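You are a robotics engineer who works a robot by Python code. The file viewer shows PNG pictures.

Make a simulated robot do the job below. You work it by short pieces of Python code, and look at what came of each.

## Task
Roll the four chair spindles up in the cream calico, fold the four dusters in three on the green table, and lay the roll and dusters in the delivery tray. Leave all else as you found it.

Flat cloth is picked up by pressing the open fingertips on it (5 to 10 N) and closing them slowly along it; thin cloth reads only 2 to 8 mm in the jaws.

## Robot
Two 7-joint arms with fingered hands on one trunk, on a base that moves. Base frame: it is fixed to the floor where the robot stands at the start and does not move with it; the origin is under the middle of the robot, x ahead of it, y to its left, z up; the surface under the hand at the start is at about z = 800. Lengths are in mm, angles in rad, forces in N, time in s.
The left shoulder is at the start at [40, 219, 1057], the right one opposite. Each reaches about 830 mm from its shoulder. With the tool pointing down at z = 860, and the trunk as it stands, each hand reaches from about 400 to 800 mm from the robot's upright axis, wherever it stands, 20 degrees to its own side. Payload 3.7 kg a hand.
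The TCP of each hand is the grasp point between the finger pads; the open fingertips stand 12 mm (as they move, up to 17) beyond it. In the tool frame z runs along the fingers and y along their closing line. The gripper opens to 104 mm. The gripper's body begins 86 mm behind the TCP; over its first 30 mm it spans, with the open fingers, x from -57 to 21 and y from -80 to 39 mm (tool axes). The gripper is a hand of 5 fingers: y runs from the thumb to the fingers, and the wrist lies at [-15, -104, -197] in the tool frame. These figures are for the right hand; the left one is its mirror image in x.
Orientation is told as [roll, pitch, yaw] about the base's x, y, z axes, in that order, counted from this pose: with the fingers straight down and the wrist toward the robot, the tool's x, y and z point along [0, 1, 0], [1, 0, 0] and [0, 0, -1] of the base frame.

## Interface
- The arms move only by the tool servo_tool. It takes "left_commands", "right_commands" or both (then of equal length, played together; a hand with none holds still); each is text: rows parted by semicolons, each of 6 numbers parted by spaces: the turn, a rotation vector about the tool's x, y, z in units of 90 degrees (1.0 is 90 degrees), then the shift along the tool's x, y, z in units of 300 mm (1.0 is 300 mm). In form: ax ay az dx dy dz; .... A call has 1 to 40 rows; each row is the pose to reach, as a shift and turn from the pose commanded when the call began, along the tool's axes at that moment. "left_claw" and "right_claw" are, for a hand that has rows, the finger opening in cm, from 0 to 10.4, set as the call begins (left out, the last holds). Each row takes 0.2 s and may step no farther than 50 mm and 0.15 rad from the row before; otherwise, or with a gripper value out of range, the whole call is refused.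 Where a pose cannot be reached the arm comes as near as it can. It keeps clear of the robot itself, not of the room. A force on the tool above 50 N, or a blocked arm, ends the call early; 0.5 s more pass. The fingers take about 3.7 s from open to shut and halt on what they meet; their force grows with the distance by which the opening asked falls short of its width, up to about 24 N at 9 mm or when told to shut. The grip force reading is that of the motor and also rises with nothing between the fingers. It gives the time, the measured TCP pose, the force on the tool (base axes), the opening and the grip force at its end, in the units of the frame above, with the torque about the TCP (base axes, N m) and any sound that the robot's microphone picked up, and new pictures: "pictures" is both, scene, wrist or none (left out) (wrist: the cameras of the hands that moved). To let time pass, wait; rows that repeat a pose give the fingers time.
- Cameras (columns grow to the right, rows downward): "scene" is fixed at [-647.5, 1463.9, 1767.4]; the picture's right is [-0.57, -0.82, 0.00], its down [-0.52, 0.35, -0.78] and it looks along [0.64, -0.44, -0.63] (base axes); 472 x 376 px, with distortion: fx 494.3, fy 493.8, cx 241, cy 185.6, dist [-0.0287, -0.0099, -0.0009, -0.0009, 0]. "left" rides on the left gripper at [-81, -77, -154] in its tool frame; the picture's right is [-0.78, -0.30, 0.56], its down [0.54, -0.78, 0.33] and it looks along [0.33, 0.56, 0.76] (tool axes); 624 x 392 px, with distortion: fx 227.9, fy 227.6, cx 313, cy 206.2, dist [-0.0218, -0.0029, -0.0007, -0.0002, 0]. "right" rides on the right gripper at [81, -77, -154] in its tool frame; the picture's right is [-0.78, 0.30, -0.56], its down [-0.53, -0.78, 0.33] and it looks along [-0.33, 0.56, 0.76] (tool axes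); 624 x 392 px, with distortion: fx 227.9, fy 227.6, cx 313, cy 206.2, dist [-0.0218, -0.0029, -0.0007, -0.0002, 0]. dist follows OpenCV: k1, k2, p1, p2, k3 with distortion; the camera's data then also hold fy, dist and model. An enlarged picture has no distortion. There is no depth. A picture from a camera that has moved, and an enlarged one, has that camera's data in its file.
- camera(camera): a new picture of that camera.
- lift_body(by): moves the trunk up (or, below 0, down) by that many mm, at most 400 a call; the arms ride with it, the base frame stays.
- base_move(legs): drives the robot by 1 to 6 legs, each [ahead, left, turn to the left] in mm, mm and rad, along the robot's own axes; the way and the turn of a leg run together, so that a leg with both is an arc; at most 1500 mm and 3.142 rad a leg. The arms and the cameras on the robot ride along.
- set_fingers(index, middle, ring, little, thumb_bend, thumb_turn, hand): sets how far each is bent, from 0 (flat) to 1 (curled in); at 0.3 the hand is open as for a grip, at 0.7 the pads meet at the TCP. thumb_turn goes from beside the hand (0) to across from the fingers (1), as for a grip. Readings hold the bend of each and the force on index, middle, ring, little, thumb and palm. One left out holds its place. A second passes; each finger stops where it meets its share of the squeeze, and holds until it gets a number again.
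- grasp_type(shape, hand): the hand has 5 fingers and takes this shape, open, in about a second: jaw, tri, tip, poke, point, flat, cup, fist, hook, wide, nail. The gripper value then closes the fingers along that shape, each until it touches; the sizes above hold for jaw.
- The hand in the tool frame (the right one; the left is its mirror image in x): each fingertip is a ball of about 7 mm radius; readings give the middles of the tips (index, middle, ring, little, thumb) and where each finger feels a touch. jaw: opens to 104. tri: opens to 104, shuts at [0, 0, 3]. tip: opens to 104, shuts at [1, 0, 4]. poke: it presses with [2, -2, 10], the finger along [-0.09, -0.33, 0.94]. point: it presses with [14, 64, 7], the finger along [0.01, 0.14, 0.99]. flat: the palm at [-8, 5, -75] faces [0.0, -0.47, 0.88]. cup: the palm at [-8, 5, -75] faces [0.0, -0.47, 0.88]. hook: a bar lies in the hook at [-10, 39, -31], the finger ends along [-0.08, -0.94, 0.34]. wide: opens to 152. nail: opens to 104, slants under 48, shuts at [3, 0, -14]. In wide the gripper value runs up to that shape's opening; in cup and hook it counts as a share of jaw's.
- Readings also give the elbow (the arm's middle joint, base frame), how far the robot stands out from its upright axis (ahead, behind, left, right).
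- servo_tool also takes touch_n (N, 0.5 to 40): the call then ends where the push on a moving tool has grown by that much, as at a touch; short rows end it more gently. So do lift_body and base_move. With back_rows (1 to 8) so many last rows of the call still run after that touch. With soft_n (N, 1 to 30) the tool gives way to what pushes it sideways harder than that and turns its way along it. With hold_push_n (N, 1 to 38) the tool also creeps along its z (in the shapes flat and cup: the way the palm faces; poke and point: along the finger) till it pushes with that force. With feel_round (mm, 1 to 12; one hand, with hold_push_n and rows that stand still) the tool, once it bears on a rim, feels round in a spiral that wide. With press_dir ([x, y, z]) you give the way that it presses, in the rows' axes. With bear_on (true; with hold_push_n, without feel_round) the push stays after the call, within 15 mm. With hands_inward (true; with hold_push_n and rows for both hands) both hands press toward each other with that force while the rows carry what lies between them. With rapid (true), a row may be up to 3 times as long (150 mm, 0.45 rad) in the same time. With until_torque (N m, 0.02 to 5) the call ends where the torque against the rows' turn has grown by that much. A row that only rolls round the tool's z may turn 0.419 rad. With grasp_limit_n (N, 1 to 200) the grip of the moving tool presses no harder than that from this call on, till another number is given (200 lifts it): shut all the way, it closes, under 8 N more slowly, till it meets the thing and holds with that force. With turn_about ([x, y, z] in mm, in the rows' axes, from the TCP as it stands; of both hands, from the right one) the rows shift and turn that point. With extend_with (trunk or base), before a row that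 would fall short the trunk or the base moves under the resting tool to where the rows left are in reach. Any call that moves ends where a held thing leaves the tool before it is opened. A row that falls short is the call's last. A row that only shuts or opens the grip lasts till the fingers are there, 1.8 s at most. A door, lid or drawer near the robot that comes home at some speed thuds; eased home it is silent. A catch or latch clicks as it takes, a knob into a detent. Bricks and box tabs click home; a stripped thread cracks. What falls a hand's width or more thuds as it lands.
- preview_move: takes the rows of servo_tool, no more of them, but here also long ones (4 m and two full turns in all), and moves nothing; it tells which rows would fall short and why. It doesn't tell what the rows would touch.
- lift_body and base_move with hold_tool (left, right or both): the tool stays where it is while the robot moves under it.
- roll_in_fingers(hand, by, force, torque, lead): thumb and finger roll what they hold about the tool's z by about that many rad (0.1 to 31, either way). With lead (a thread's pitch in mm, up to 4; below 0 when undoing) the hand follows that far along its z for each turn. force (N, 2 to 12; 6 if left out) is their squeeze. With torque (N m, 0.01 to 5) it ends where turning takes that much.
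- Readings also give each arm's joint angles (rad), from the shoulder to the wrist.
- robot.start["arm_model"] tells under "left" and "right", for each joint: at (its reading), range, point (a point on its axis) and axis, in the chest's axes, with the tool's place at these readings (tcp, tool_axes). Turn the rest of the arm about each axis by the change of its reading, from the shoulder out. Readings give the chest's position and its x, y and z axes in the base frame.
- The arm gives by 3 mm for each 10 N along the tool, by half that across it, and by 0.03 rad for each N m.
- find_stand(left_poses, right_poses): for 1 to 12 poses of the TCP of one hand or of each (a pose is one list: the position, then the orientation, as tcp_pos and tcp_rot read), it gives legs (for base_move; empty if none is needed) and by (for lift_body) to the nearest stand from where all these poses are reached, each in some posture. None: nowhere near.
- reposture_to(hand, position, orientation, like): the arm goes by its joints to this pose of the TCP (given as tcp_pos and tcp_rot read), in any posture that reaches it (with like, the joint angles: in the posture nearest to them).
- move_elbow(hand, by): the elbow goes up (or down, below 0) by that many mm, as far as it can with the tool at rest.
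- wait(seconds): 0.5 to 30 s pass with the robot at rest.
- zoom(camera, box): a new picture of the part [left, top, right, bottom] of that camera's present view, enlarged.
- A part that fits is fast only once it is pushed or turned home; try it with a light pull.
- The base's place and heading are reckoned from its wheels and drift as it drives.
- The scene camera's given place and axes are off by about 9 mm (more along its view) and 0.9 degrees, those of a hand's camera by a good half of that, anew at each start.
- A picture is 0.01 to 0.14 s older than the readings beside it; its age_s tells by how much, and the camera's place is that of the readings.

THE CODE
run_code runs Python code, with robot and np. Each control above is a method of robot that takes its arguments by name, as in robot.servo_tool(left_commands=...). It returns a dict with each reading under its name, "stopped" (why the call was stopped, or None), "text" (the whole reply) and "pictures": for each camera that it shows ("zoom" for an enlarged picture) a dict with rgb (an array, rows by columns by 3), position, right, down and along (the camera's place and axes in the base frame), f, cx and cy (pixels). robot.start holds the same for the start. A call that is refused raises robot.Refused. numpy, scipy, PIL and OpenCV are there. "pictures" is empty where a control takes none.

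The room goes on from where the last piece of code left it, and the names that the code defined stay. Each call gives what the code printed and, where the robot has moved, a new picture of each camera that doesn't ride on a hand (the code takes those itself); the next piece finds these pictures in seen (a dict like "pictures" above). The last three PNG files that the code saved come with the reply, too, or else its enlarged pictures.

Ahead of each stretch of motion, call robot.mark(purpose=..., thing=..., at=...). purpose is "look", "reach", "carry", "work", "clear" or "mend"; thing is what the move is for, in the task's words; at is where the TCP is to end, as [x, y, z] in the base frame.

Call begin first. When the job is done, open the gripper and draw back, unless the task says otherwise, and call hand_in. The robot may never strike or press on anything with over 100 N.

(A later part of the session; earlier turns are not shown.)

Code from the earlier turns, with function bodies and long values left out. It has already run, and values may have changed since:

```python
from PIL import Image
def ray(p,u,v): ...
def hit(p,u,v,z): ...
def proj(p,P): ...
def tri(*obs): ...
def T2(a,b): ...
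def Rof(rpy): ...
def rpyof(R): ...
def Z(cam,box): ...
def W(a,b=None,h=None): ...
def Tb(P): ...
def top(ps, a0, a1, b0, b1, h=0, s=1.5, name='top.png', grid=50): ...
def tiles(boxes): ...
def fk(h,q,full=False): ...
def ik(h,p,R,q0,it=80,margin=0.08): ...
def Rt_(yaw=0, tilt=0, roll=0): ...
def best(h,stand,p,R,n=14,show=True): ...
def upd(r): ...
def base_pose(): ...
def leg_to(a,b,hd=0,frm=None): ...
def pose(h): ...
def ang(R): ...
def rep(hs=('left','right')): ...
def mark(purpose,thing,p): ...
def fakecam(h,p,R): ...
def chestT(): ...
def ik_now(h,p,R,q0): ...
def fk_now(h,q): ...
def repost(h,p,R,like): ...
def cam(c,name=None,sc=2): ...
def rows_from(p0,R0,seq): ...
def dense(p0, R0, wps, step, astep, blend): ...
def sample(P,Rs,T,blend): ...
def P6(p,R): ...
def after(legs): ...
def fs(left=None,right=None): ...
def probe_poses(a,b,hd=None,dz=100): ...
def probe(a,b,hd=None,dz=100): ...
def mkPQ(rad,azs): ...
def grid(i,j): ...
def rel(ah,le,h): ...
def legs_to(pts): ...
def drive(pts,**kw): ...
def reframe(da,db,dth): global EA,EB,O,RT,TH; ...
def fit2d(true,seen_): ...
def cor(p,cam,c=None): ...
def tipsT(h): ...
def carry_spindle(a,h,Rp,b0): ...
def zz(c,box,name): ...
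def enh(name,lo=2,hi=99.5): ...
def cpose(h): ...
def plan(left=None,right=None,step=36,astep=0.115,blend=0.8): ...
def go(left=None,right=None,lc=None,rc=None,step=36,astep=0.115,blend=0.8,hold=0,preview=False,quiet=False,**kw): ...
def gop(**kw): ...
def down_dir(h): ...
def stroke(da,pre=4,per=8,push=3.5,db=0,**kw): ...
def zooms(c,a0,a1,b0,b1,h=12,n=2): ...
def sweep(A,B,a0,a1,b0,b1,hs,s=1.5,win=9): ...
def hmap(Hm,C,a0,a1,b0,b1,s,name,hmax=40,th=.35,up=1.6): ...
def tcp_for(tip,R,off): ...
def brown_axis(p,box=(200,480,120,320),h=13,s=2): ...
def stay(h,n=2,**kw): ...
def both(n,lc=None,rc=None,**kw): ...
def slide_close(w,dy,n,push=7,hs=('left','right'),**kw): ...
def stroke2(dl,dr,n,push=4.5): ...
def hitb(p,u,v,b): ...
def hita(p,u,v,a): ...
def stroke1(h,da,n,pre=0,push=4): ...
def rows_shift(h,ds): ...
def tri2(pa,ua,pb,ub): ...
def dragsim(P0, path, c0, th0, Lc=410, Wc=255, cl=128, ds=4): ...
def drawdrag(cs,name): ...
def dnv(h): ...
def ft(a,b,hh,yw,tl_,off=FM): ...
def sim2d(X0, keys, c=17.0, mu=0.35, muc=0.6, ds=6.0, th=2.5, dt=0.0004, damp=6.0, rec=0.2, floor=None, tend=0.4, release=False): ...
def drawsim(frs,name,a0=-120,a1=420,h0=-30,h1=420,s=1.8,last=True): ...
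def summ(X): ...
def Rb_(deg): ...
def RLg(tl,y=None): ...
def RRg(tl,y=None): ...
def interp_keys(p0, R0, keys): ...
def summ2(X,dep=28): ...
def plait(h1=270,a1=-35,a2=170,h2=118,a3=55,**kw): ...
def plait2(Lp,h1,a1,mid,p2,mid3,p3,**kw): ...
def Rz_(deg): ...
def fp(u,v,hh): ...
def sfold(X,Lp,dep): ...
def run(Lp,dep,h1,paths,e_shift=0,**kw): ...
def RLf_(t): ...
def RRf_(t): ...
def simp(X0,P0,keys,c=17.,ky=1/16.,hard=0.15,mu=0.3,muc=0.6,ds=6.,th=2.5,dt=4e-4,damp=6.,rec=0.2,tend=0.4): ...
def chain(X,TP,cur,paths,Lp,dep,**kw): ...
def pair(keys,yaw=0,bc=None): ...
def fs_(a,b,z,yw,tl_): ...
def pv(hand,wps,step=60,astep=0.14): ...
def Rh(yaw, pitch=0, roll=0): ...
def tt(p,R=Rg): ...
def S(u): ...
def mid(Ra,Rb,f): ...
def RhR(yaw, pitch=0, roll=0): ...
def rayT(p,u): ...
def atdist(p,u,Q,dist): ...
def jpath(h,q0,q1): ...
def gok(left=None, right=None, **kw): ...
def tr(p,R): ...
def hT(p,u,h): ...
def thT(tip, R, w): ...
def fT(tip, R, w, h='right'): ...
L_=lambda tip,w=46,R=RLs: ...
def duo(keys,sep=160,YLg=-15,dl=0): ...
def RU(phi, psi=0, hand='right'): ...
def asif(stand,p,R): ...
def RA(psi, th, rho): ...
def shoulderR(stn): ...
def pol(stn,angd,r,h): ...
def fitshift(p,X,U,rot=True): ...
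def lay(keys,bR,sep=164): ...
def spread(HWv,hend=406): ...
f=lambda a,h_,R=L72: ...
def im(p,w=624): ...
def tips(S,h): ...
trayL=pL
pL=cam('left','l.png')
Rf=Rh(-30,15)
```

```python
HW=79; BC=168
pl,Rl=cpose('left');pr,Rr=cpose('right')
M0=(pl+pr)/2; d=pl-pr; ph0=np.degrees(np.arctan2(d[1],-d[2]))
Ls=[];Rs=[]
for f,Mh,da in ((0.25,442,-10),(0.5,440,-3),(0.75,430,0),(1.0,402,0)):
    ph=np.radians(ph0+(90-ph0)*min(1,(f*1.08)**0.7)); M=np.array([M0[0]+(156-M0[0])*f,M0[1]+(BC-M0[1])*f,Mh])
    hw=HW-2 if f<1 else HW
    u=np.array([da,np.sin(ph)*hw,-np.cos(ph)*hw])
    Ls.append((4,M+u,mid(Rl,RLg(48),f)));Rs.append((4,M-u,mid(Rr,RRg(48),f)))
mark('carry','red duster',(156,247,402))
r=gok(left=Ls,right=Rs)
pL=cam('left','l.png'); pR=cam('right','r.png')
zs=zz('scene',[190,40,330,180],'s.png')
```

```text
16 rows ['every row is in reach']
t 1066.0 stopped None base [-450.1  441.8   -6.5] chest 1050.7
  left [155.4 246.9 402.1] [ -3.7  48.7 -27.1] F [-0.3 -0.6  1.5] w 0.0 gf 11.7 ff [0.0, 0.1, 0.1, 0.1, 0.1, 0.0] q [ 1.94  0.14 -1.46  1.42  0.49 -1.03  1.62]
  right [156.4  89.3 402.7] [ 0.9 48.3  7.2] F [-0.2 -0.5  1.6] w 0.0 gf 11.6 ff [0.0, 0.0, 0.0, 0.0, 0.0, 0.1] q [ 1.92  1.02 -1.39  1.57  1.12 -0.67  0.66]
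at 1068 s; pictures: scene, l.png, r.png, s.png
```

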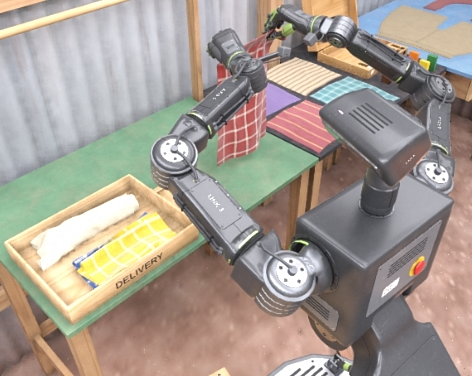

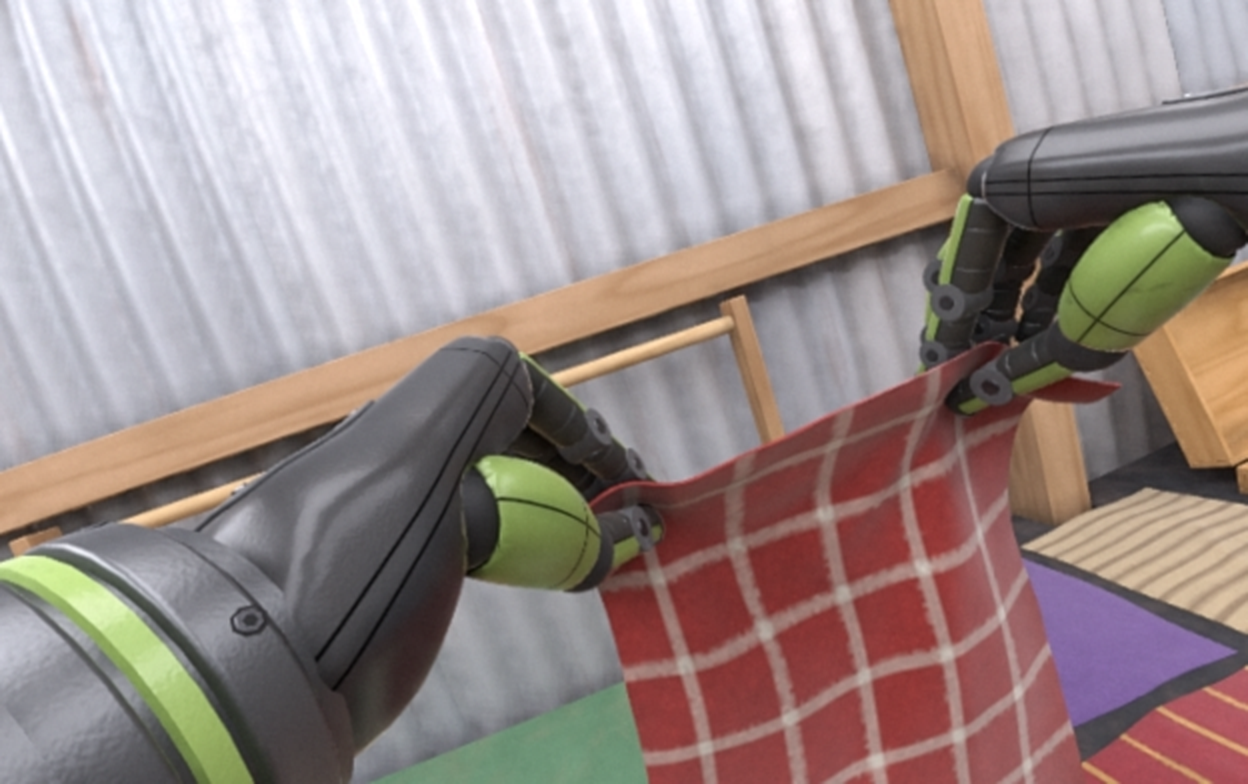

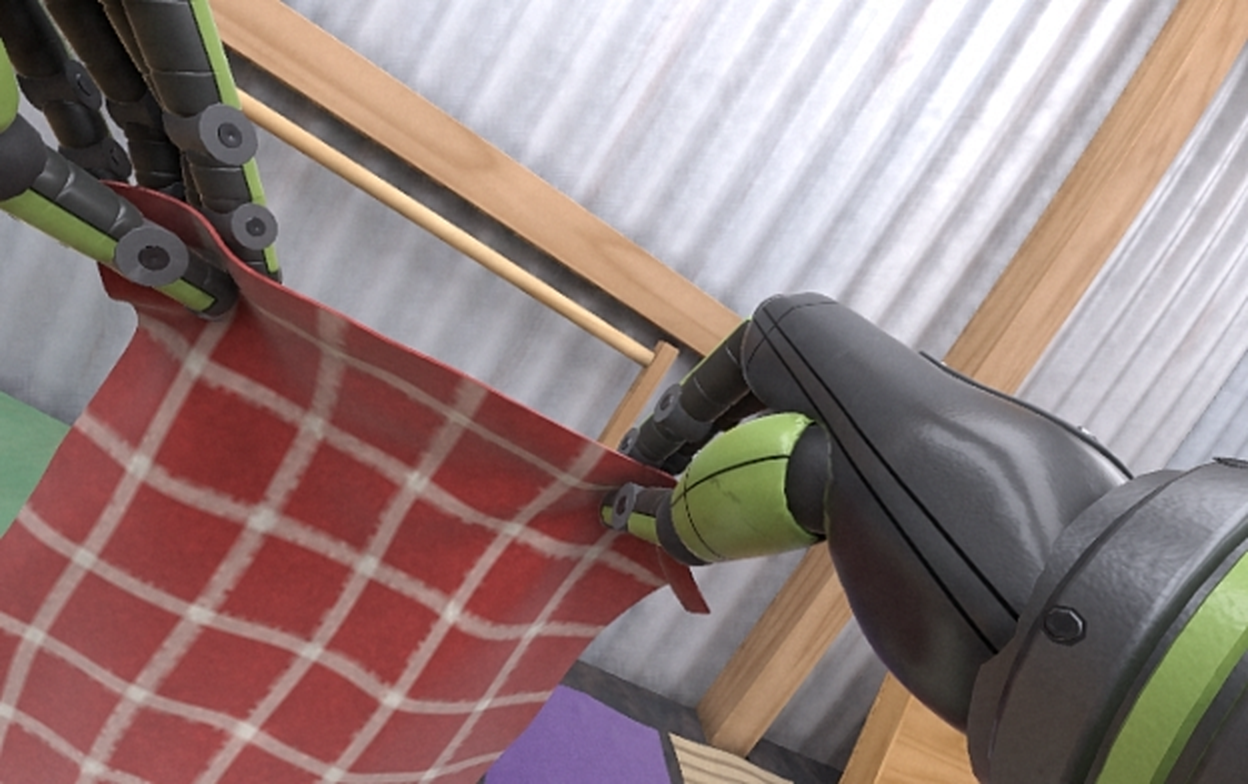

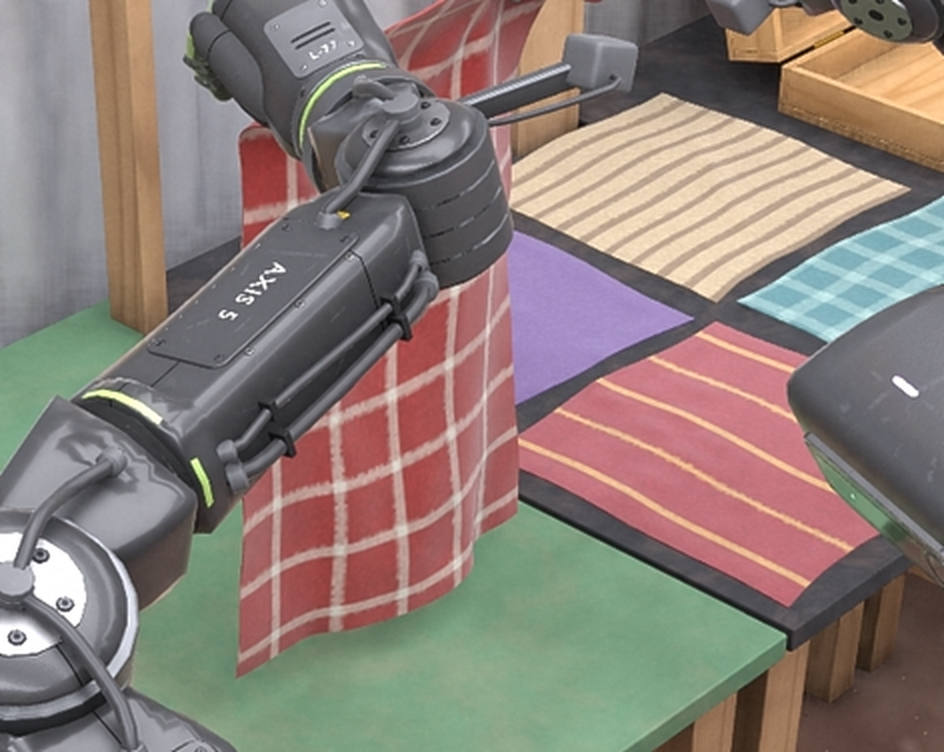

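```python
mark('work','fold red duster in three',(-12,247,255))
r=gok(**pair([(2,150,362,48),(3,95,340,44),(3,33,298,39),(2,-12,256,35)]))
pL=cam('left','l.png'); pR=cam('right','r.png')
zs=zz('scene',[200,110,320,206],'s.png')
a_=top(pL,-60,300,-80,520,h=0,s=1.5,name='a.png');b_=top(pR,-60,300,-80,520,h=0,s=1.5,name='b.png')
```

```text
10 rows ['every row is in reach']
t 1070.5 stopped None base [-450.1  441.8   -6.5] chest 1049.9
  left [-12.5 247.  255.8] [ -2.9  35.7 -28.1] F [-0.5 -0.6  1.3] w 0.0 gf 12.3 ff [0.0, 0.0, 0.1, 0.0, 0.0, 0.1] q [ 1.82  0.12 -1.5   2.03  0.48 -1.58  2.  ]
  right [-11.7  89.5 255.6] [ 0.7 35.2  7.5] F [-0.1 -0.5  1.2] w 0.0 gf 11.9 ff [0.0, 0.0, 0.1, 0.1, 0.0, 0.0] q [ 1.78  1.54 -1.39  2.24  1.13 -0.78  0.82]
at 1072 s; pictures: scene, s.png, a.png, b.png
```

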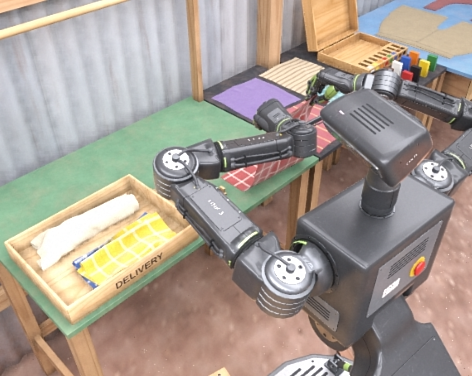

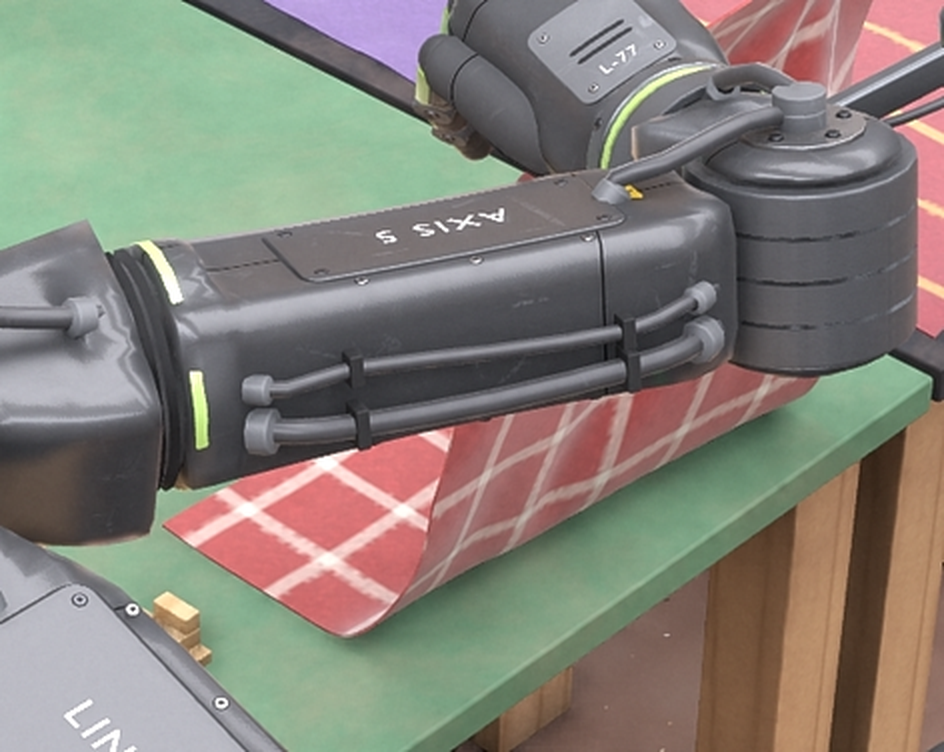

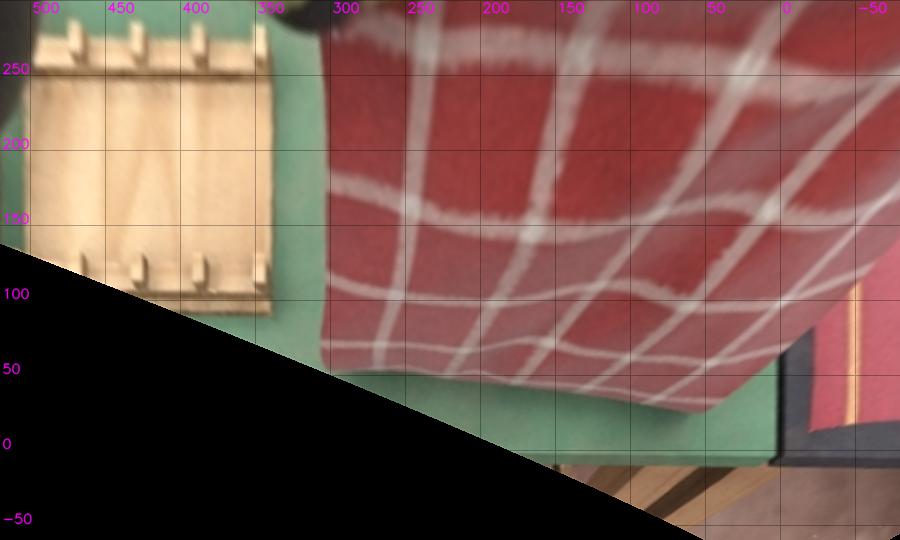

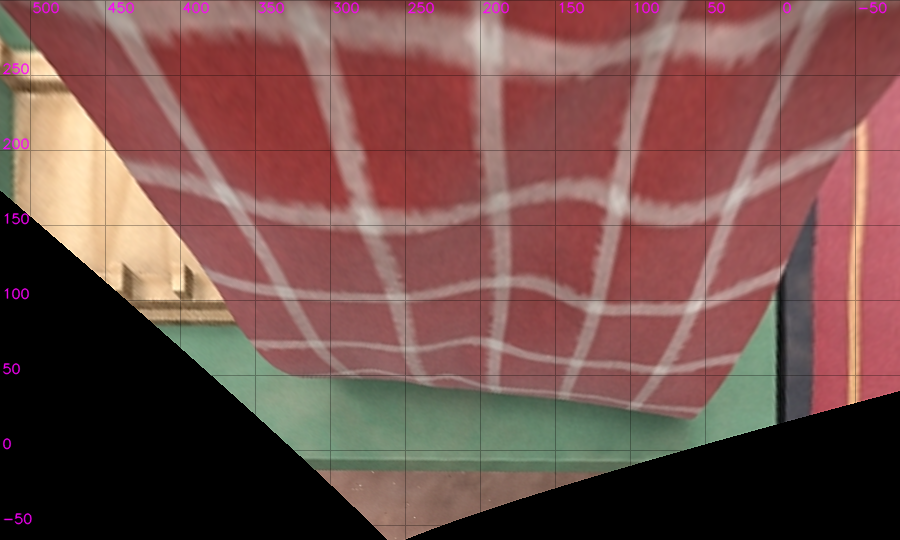

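```python
top(zs,-20,220,0,340,h=1,s=2.5,name='a.png')
print([hT(zs,u,1).tolist() for u in ((163,524),(246,510),(326,463),(328,561),(411,510),(185,538),(265,590))])
Image.fromarray(pL['rgb']).resize((1248,784),Image.LANCZOS).save('l.png');Image.fromarray(pR['rgb']).resize((1248,784),Image.LANCZOS).save('r.png')
```

```text
[[161.0, 296.0, 1.0], [144.0, 267.0, 1.0], [142.0, 222.0, 1.0], [97.0, 268.0, 1.0], [95.0, 221.0, 1.0], [148.0, 296.0, 1.0], [102.0, 298.0, 1.0]]
at 1072 s; pictures: a.png, l.png, r.png
```

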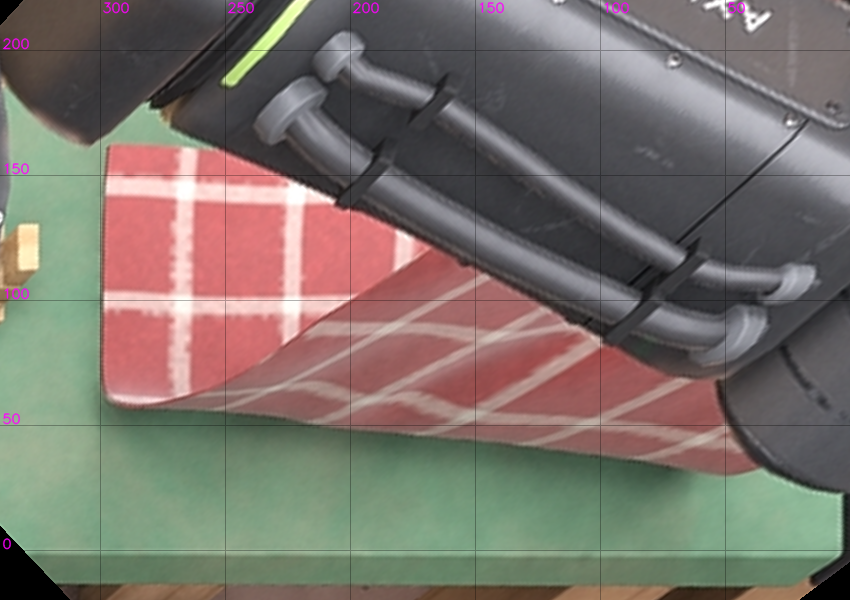

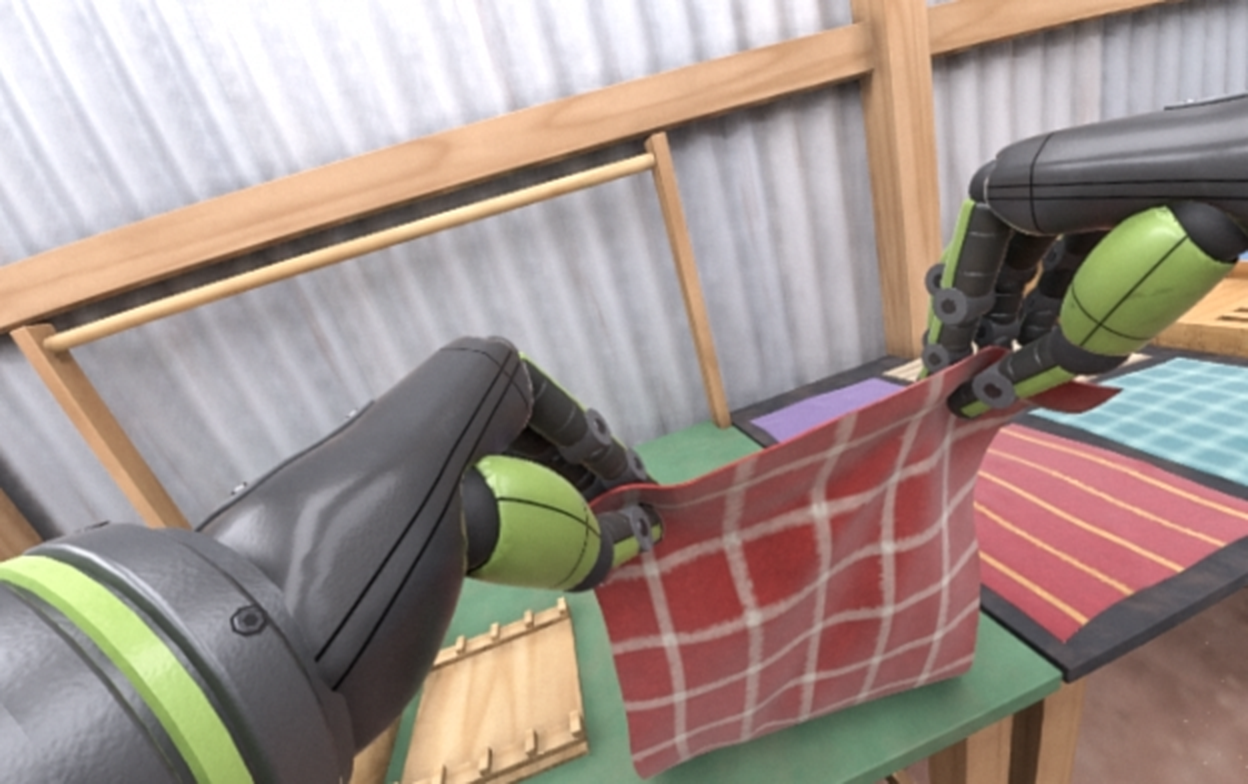

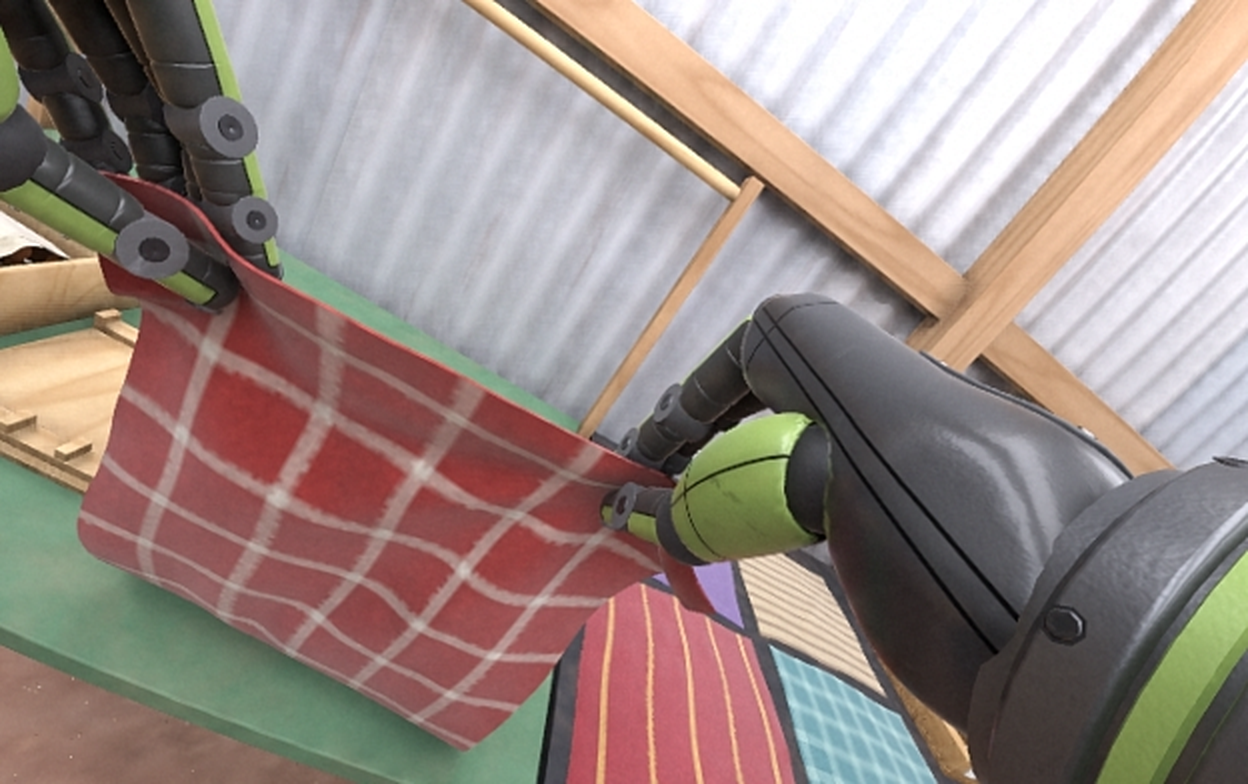

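```python
BC=181
mark('work','fold red duster in three',(175,260,98))
k=pair([(3,58,224,33),(7,175,98,35)])
k['right']=[(n,(p[0]-4,p[1],p[2]),R_) for n,p,R_ in k['right']]
r=gok(**k)
pL=cam('left','l.png'); pR=cam('right','r.png')
zs=zz('scene',[200,110,320,206],'s.png')
top(zs,-20,220,0,340,h=4,s=2.5,name='a.png');top(pL,-20,220,0,340,h=4,s=2.5,name='b.png');
```

```text
10 rows ['every row is in reach']
t 1074.5 stopped None base [-450.1  441.8   -6.5] chest 1051.2
  left [174.6 259.9  98.8] [ -3.3  35.5 -28. ] F [-1.  -0.5  1.2] w 0.0 gf 12.1 ff [0.0, 0.0, 0.0, 0.0, 0.0, 0.0] q [ 1.49  0.2  -1.72  1.49  0.09 -0.95  2.02]
  right [172.  102.5  97.9] [ 0.6 35.1  7.7] F [ 0.1 -0.7  1.2] w 0.0 gf 12.3 ff [0.0, 0.0, 0.1, 0.0, 0.0, 0.0] q [ 1.4   1.04 -1.52  1.66  0.47 -0.44  1.2 ]
at 1075 s; pictures: scene, s.png, a.png, b.png
```

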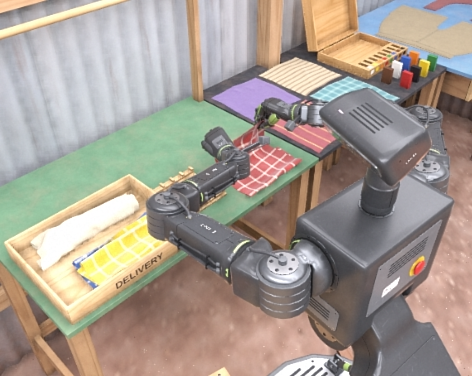

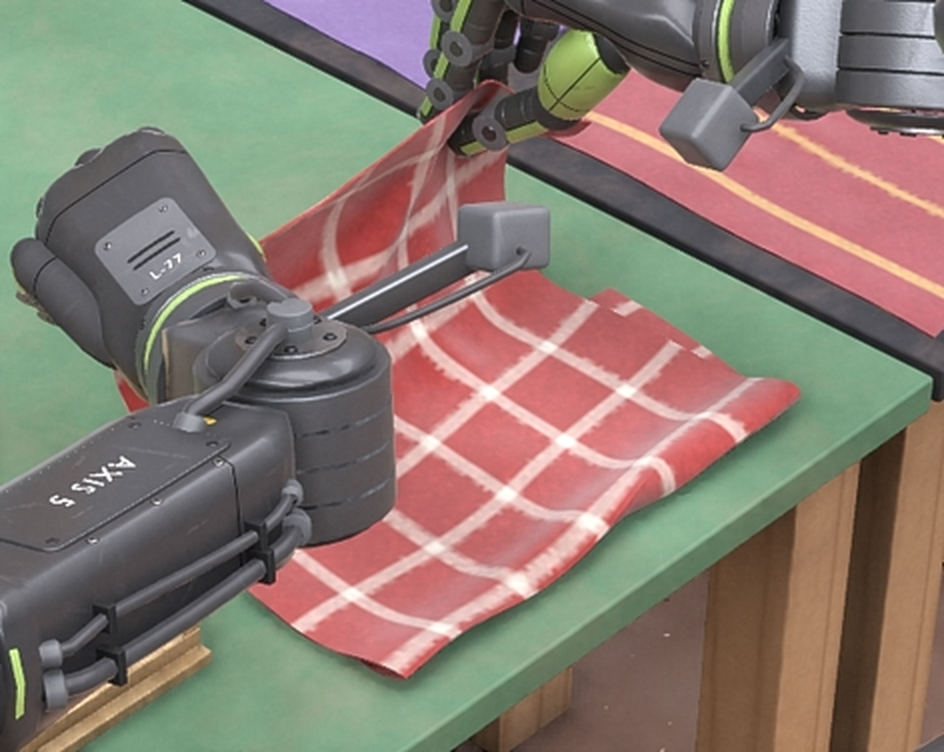

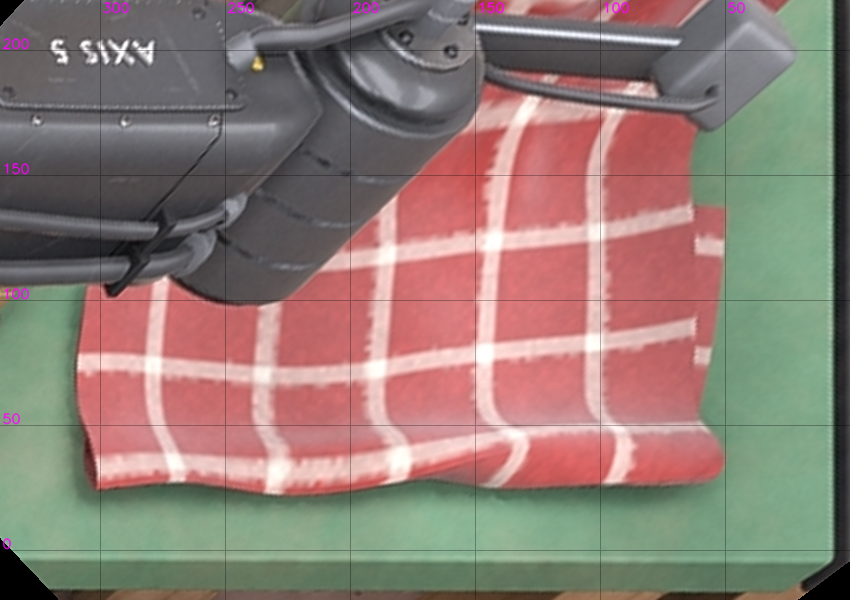

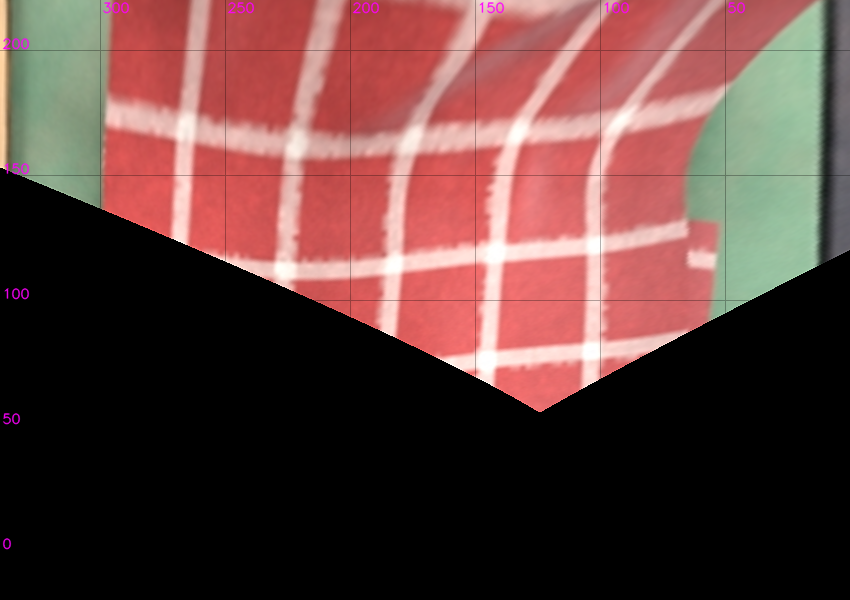

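```python
BC=178
mark('work','fold red duster in three',(66,257,14))
k=pair([(3,126,84,40),(2,90,58,45),(2,68,28,48)])
k['left'].append((3,(66,BC+HW,14.5),RLg(48)));k['right'].append((3,(66,BC-HW,12.5),RRg(48)))
r=gok(**k)
pL=cam('left','l.png'); pR=cam('right','r.png')
zs=zz('scene',[200,110,320,206],'s.png')
```

```text
10 rows ['every row is in reach']
t 1077.1 stopped None base [-450.1  441.8   -6.5] chest 1049.9
  left [ 66.1 257.6  17.3] [ -4.   48.8 -27. ] F [ 0.1 -0.   7.1] w 0.0 gf 11.8 ff [0.0, 0.1, 0.1, 0.1, 0.1, 0.1] q [ 1.25  0.15 -1.9   1.7  -0.44 -1.35  2.19]
  right [66.4 99.6 18.5] [ 1.3 48.5  6.9] F [ 1.8 -0.2  9.7] w 0.0 gf 12.2 ff [0.0, 0.1, 0.0, 0.1, 0.0, 0.1] q [ 0.55  1.22 -0.99  1.94 -0.78 -0.48  2.06]
at 1079 s; pictures: scene, l.png, r.png, s.png
```

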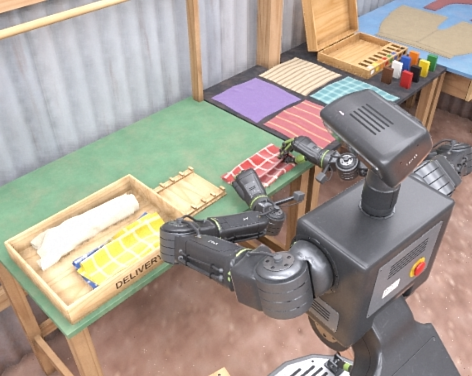

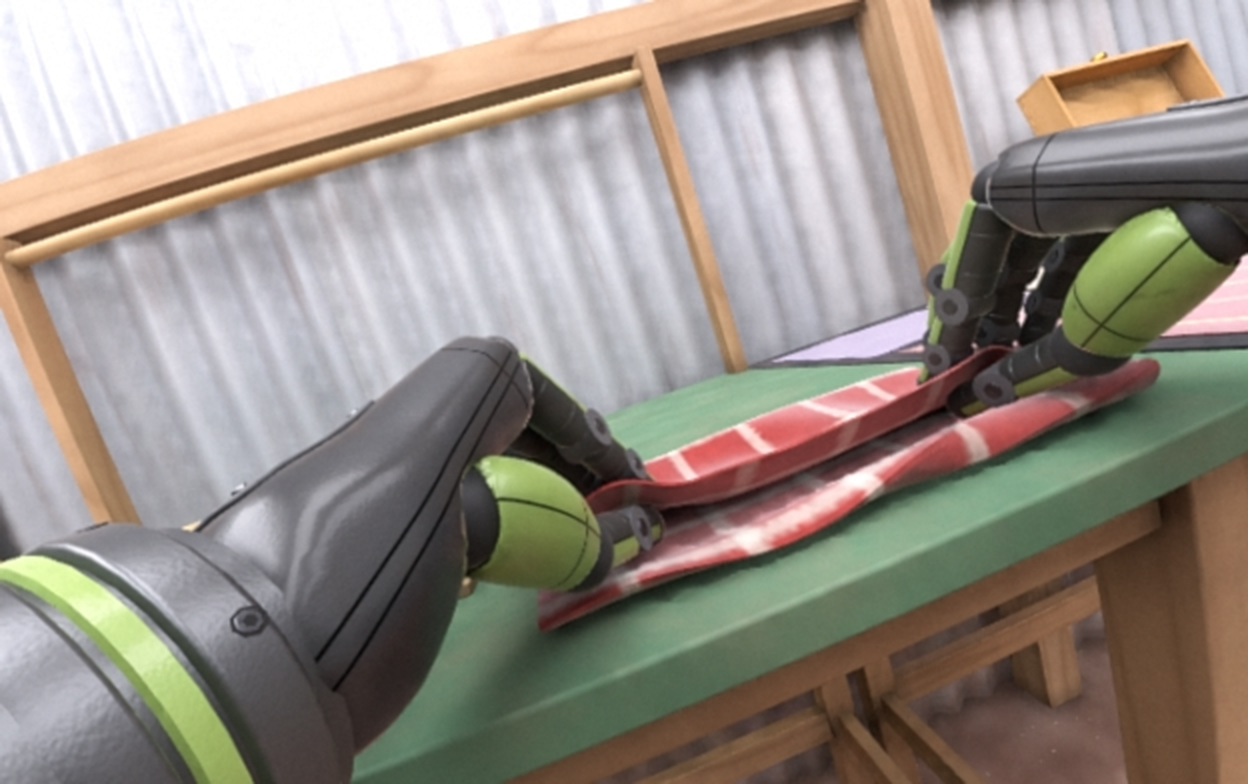

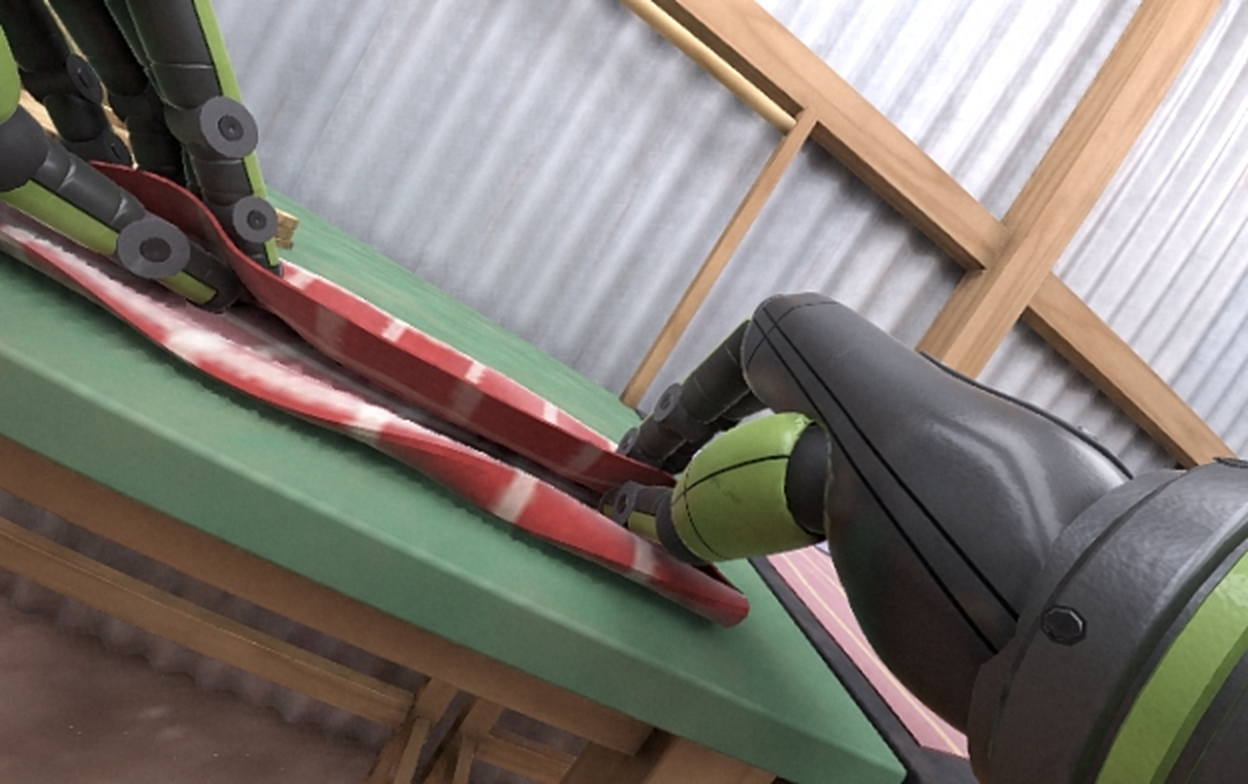

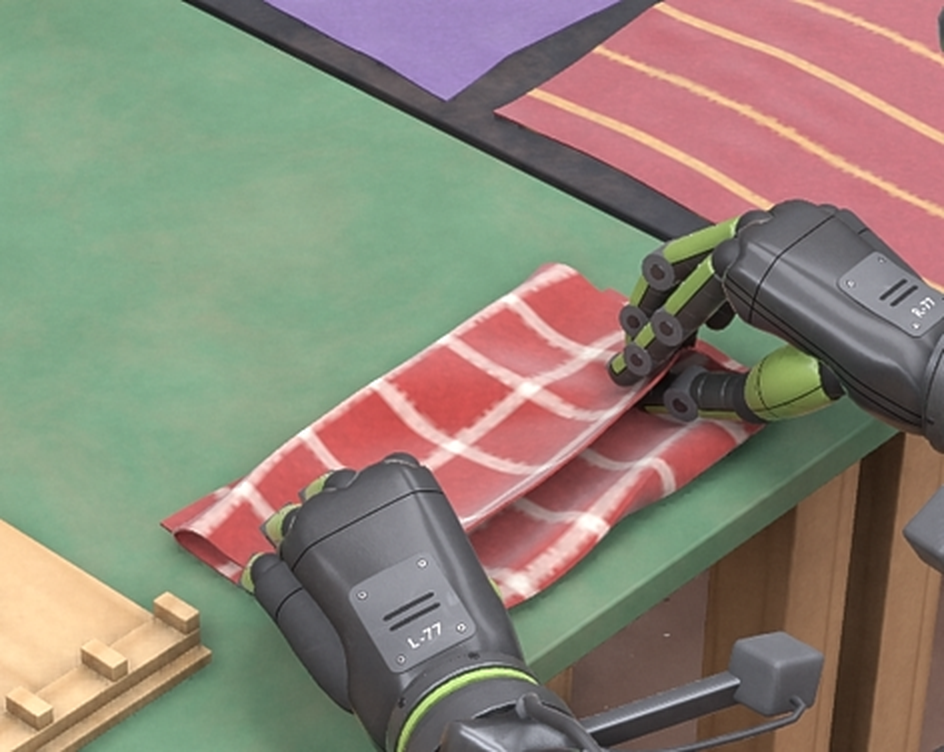

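```python
br=BC-HW; bl=BC+HW
mark('work','slide folded red duster to the edge',(9,bl,15))
r=gok(left=[(6,(9,bl,15),RLg(48))],right=[(6,(7,br,14),RRg(48))])
pL=cam('left','l.png'); pR=cam('right','r.png')
zs=zz('scene',[215,125,315,205],'s.png')
```

```text
6 rows ['every row is in reach']
t 1080.9 stopped None base [-450.1  441.8   -6.5] chest 1050.2
  left [  8.9 257.5  17.9] [ -4.1  48.8 -27.1] F [ 0.8 -0.2  5.4] w 0.0 gf 12.0 ff [0.0, 0.1, 0.0, 0.1, 0.0, 0.0] q [ 1.21  0.13 -1.92  1.84 -0.47 -1.52  2.13]
  right [ 7.8 99.6 18.6] [ 0.9 48.7  7.4] F [ 1.6 -0.3  8.2] w 0.0 gf 12.0 ff [0.0, 0.0, 0.0, 0.0, 0.0, 0.1] q [ 0.37  1.37 -0.95  2.12 -0.94 -0.59  2.23]
at 1082 s; pictures: scene, l.png, r.png, s.png
```

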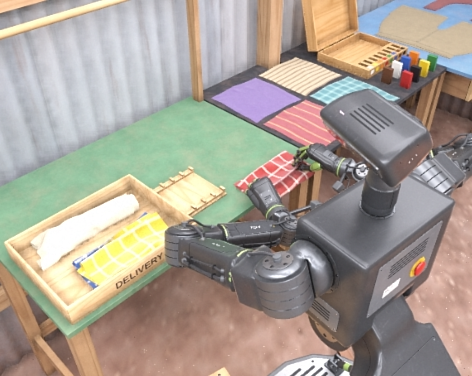

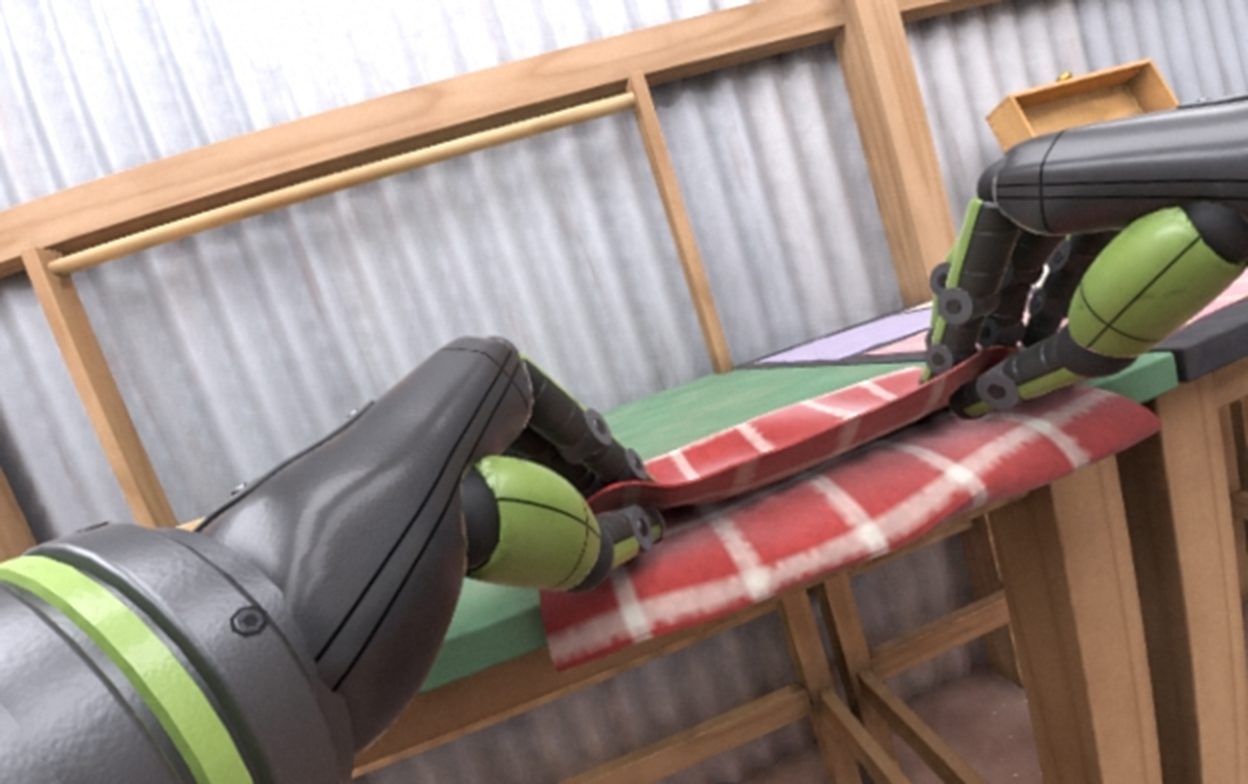

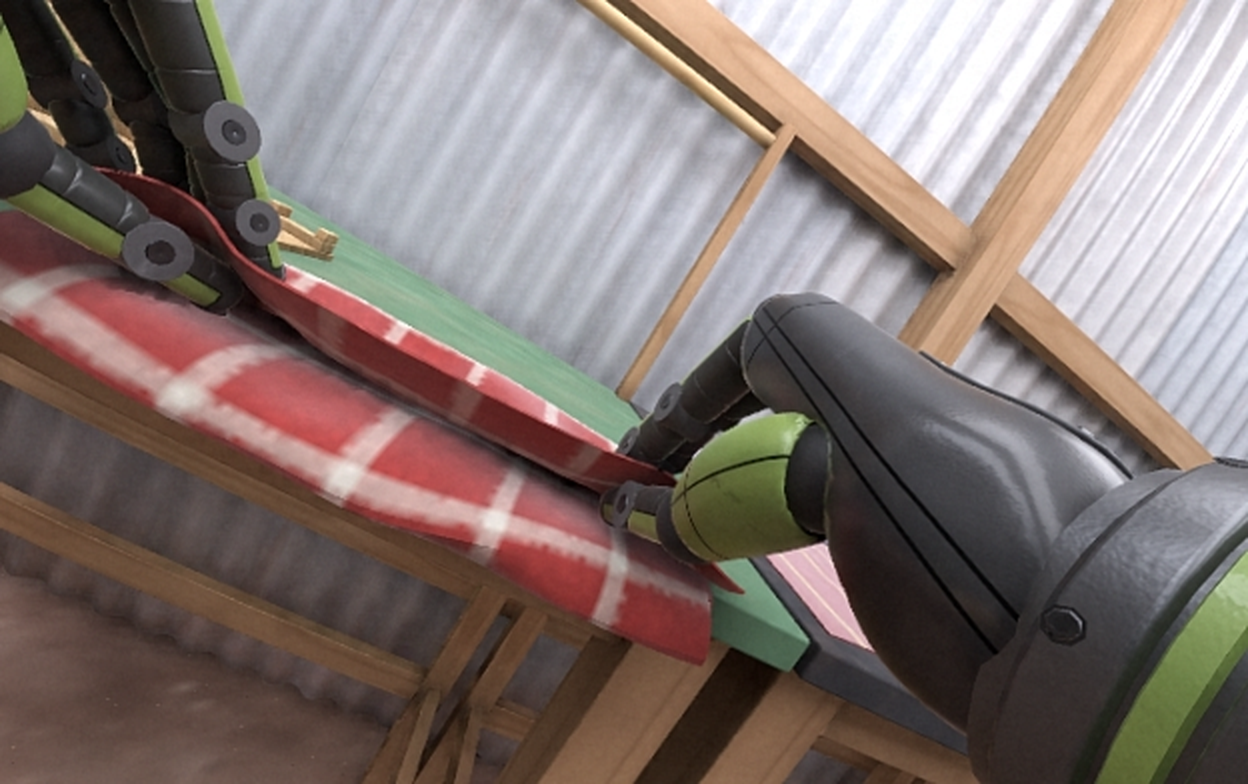

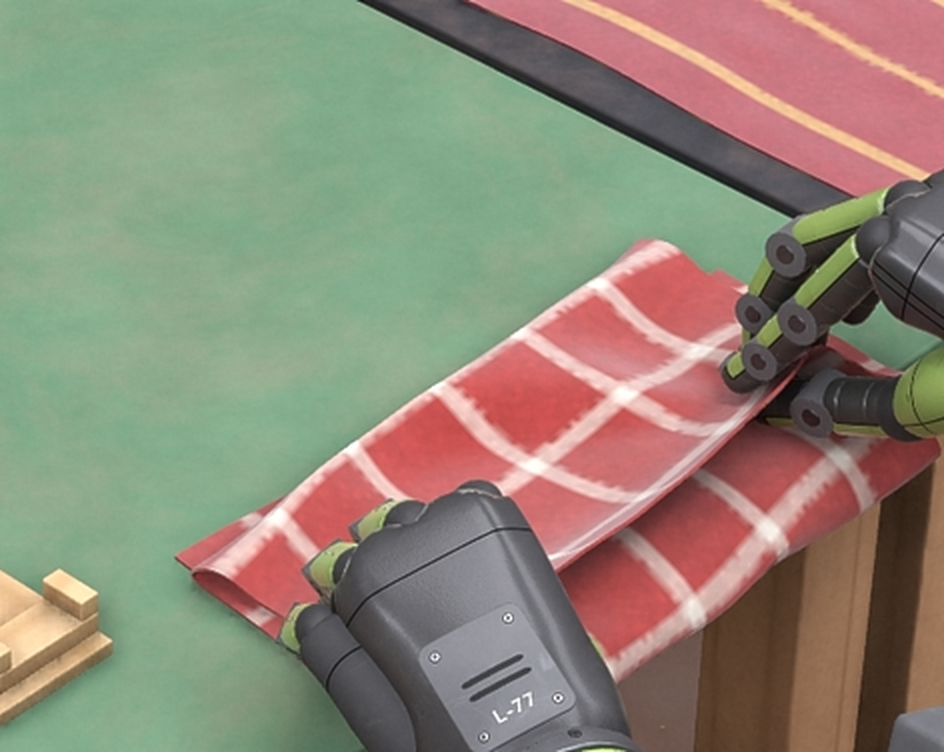

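```python
for nm,ul,ur in (('s4',(760,597),(165,415)),('s3',(880,552),(335,500)),('s2',(980,503),(480,560)),('s1',(1082,465),(603,623)),('corner',(1160,430),(703,664)),('hem s3',(852,420),(470,389)),('hem s4',(755,455),(335,315)),('tbl',(1171,352),(808,642))):
    print(nm,tri2(pL,ul,pR,ur))
```

```text
s4 (array([-36., 230., -13.]), 0.1)
s3 (array([-34., 185., -16.]), 1.7)
s2 (array([-31., 140., -16.]), 2.5)
s1 (array([-32.,  95., -18.]), 3.6)
corner (array([-31.,  54., -19.]), 5.6)
hem s3 (array([-15., 169.,  26.]), 2.9)
hem s4 (array([-20., 211.,  28.]), 1.2)
tbl (array([-4., -4., -4.]), 4.6)
at 1082 s; pictures: none, as the robot has not moved
```

```python
mark('work','fold red duster in three',(-4,br,28))
k1=[(1,(6,br,24),RRg(52)),(2,(-4,br,28),RRg(62))]
k2=[(1,(-5,br,30),RRg(64)),(1,(-8,br,34),RRg(67)),(1,(-24,br,37),RRg(70)),(1,(-46,br,38),RRg(74)),(1,(-64,br-1,32),RRg(78)),(3,(-62,95,-6),RRg(85))]
gok(right=k1+k2,preview=True)
r=gok(right=k1,quiet=True)
mark('reach','folded red duster at its fold',(-62,95,-6))
r=gok(right=k2,rc=46)
pL=cam('left','l.png'); pR=cam('right','r.png')
zs=zz('scene',[215,125,315,205],'s.png')
```

```text
11 rows ['every row is in reach']
3 rows ['every row is in reach']
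8 rows ['every row is in reach']
t 1085.2 stopped None base [-450.1  441.8   -6.5] chest 1050.2
  right [-62.5  95.5  -5.9] [ 8.5 85.2 -0.6] F [0.8 0.1 2.7] w 44.8 gf 0.1 ff [0.0, 0.0, 0.1, 0.0, 0.0, 0.0] q [ 0.12  1.15 -1.08  1.76 -1.92 -1.36  2.75]
at 1085 s; pictures: scene, l.png, r.png, s.png
```

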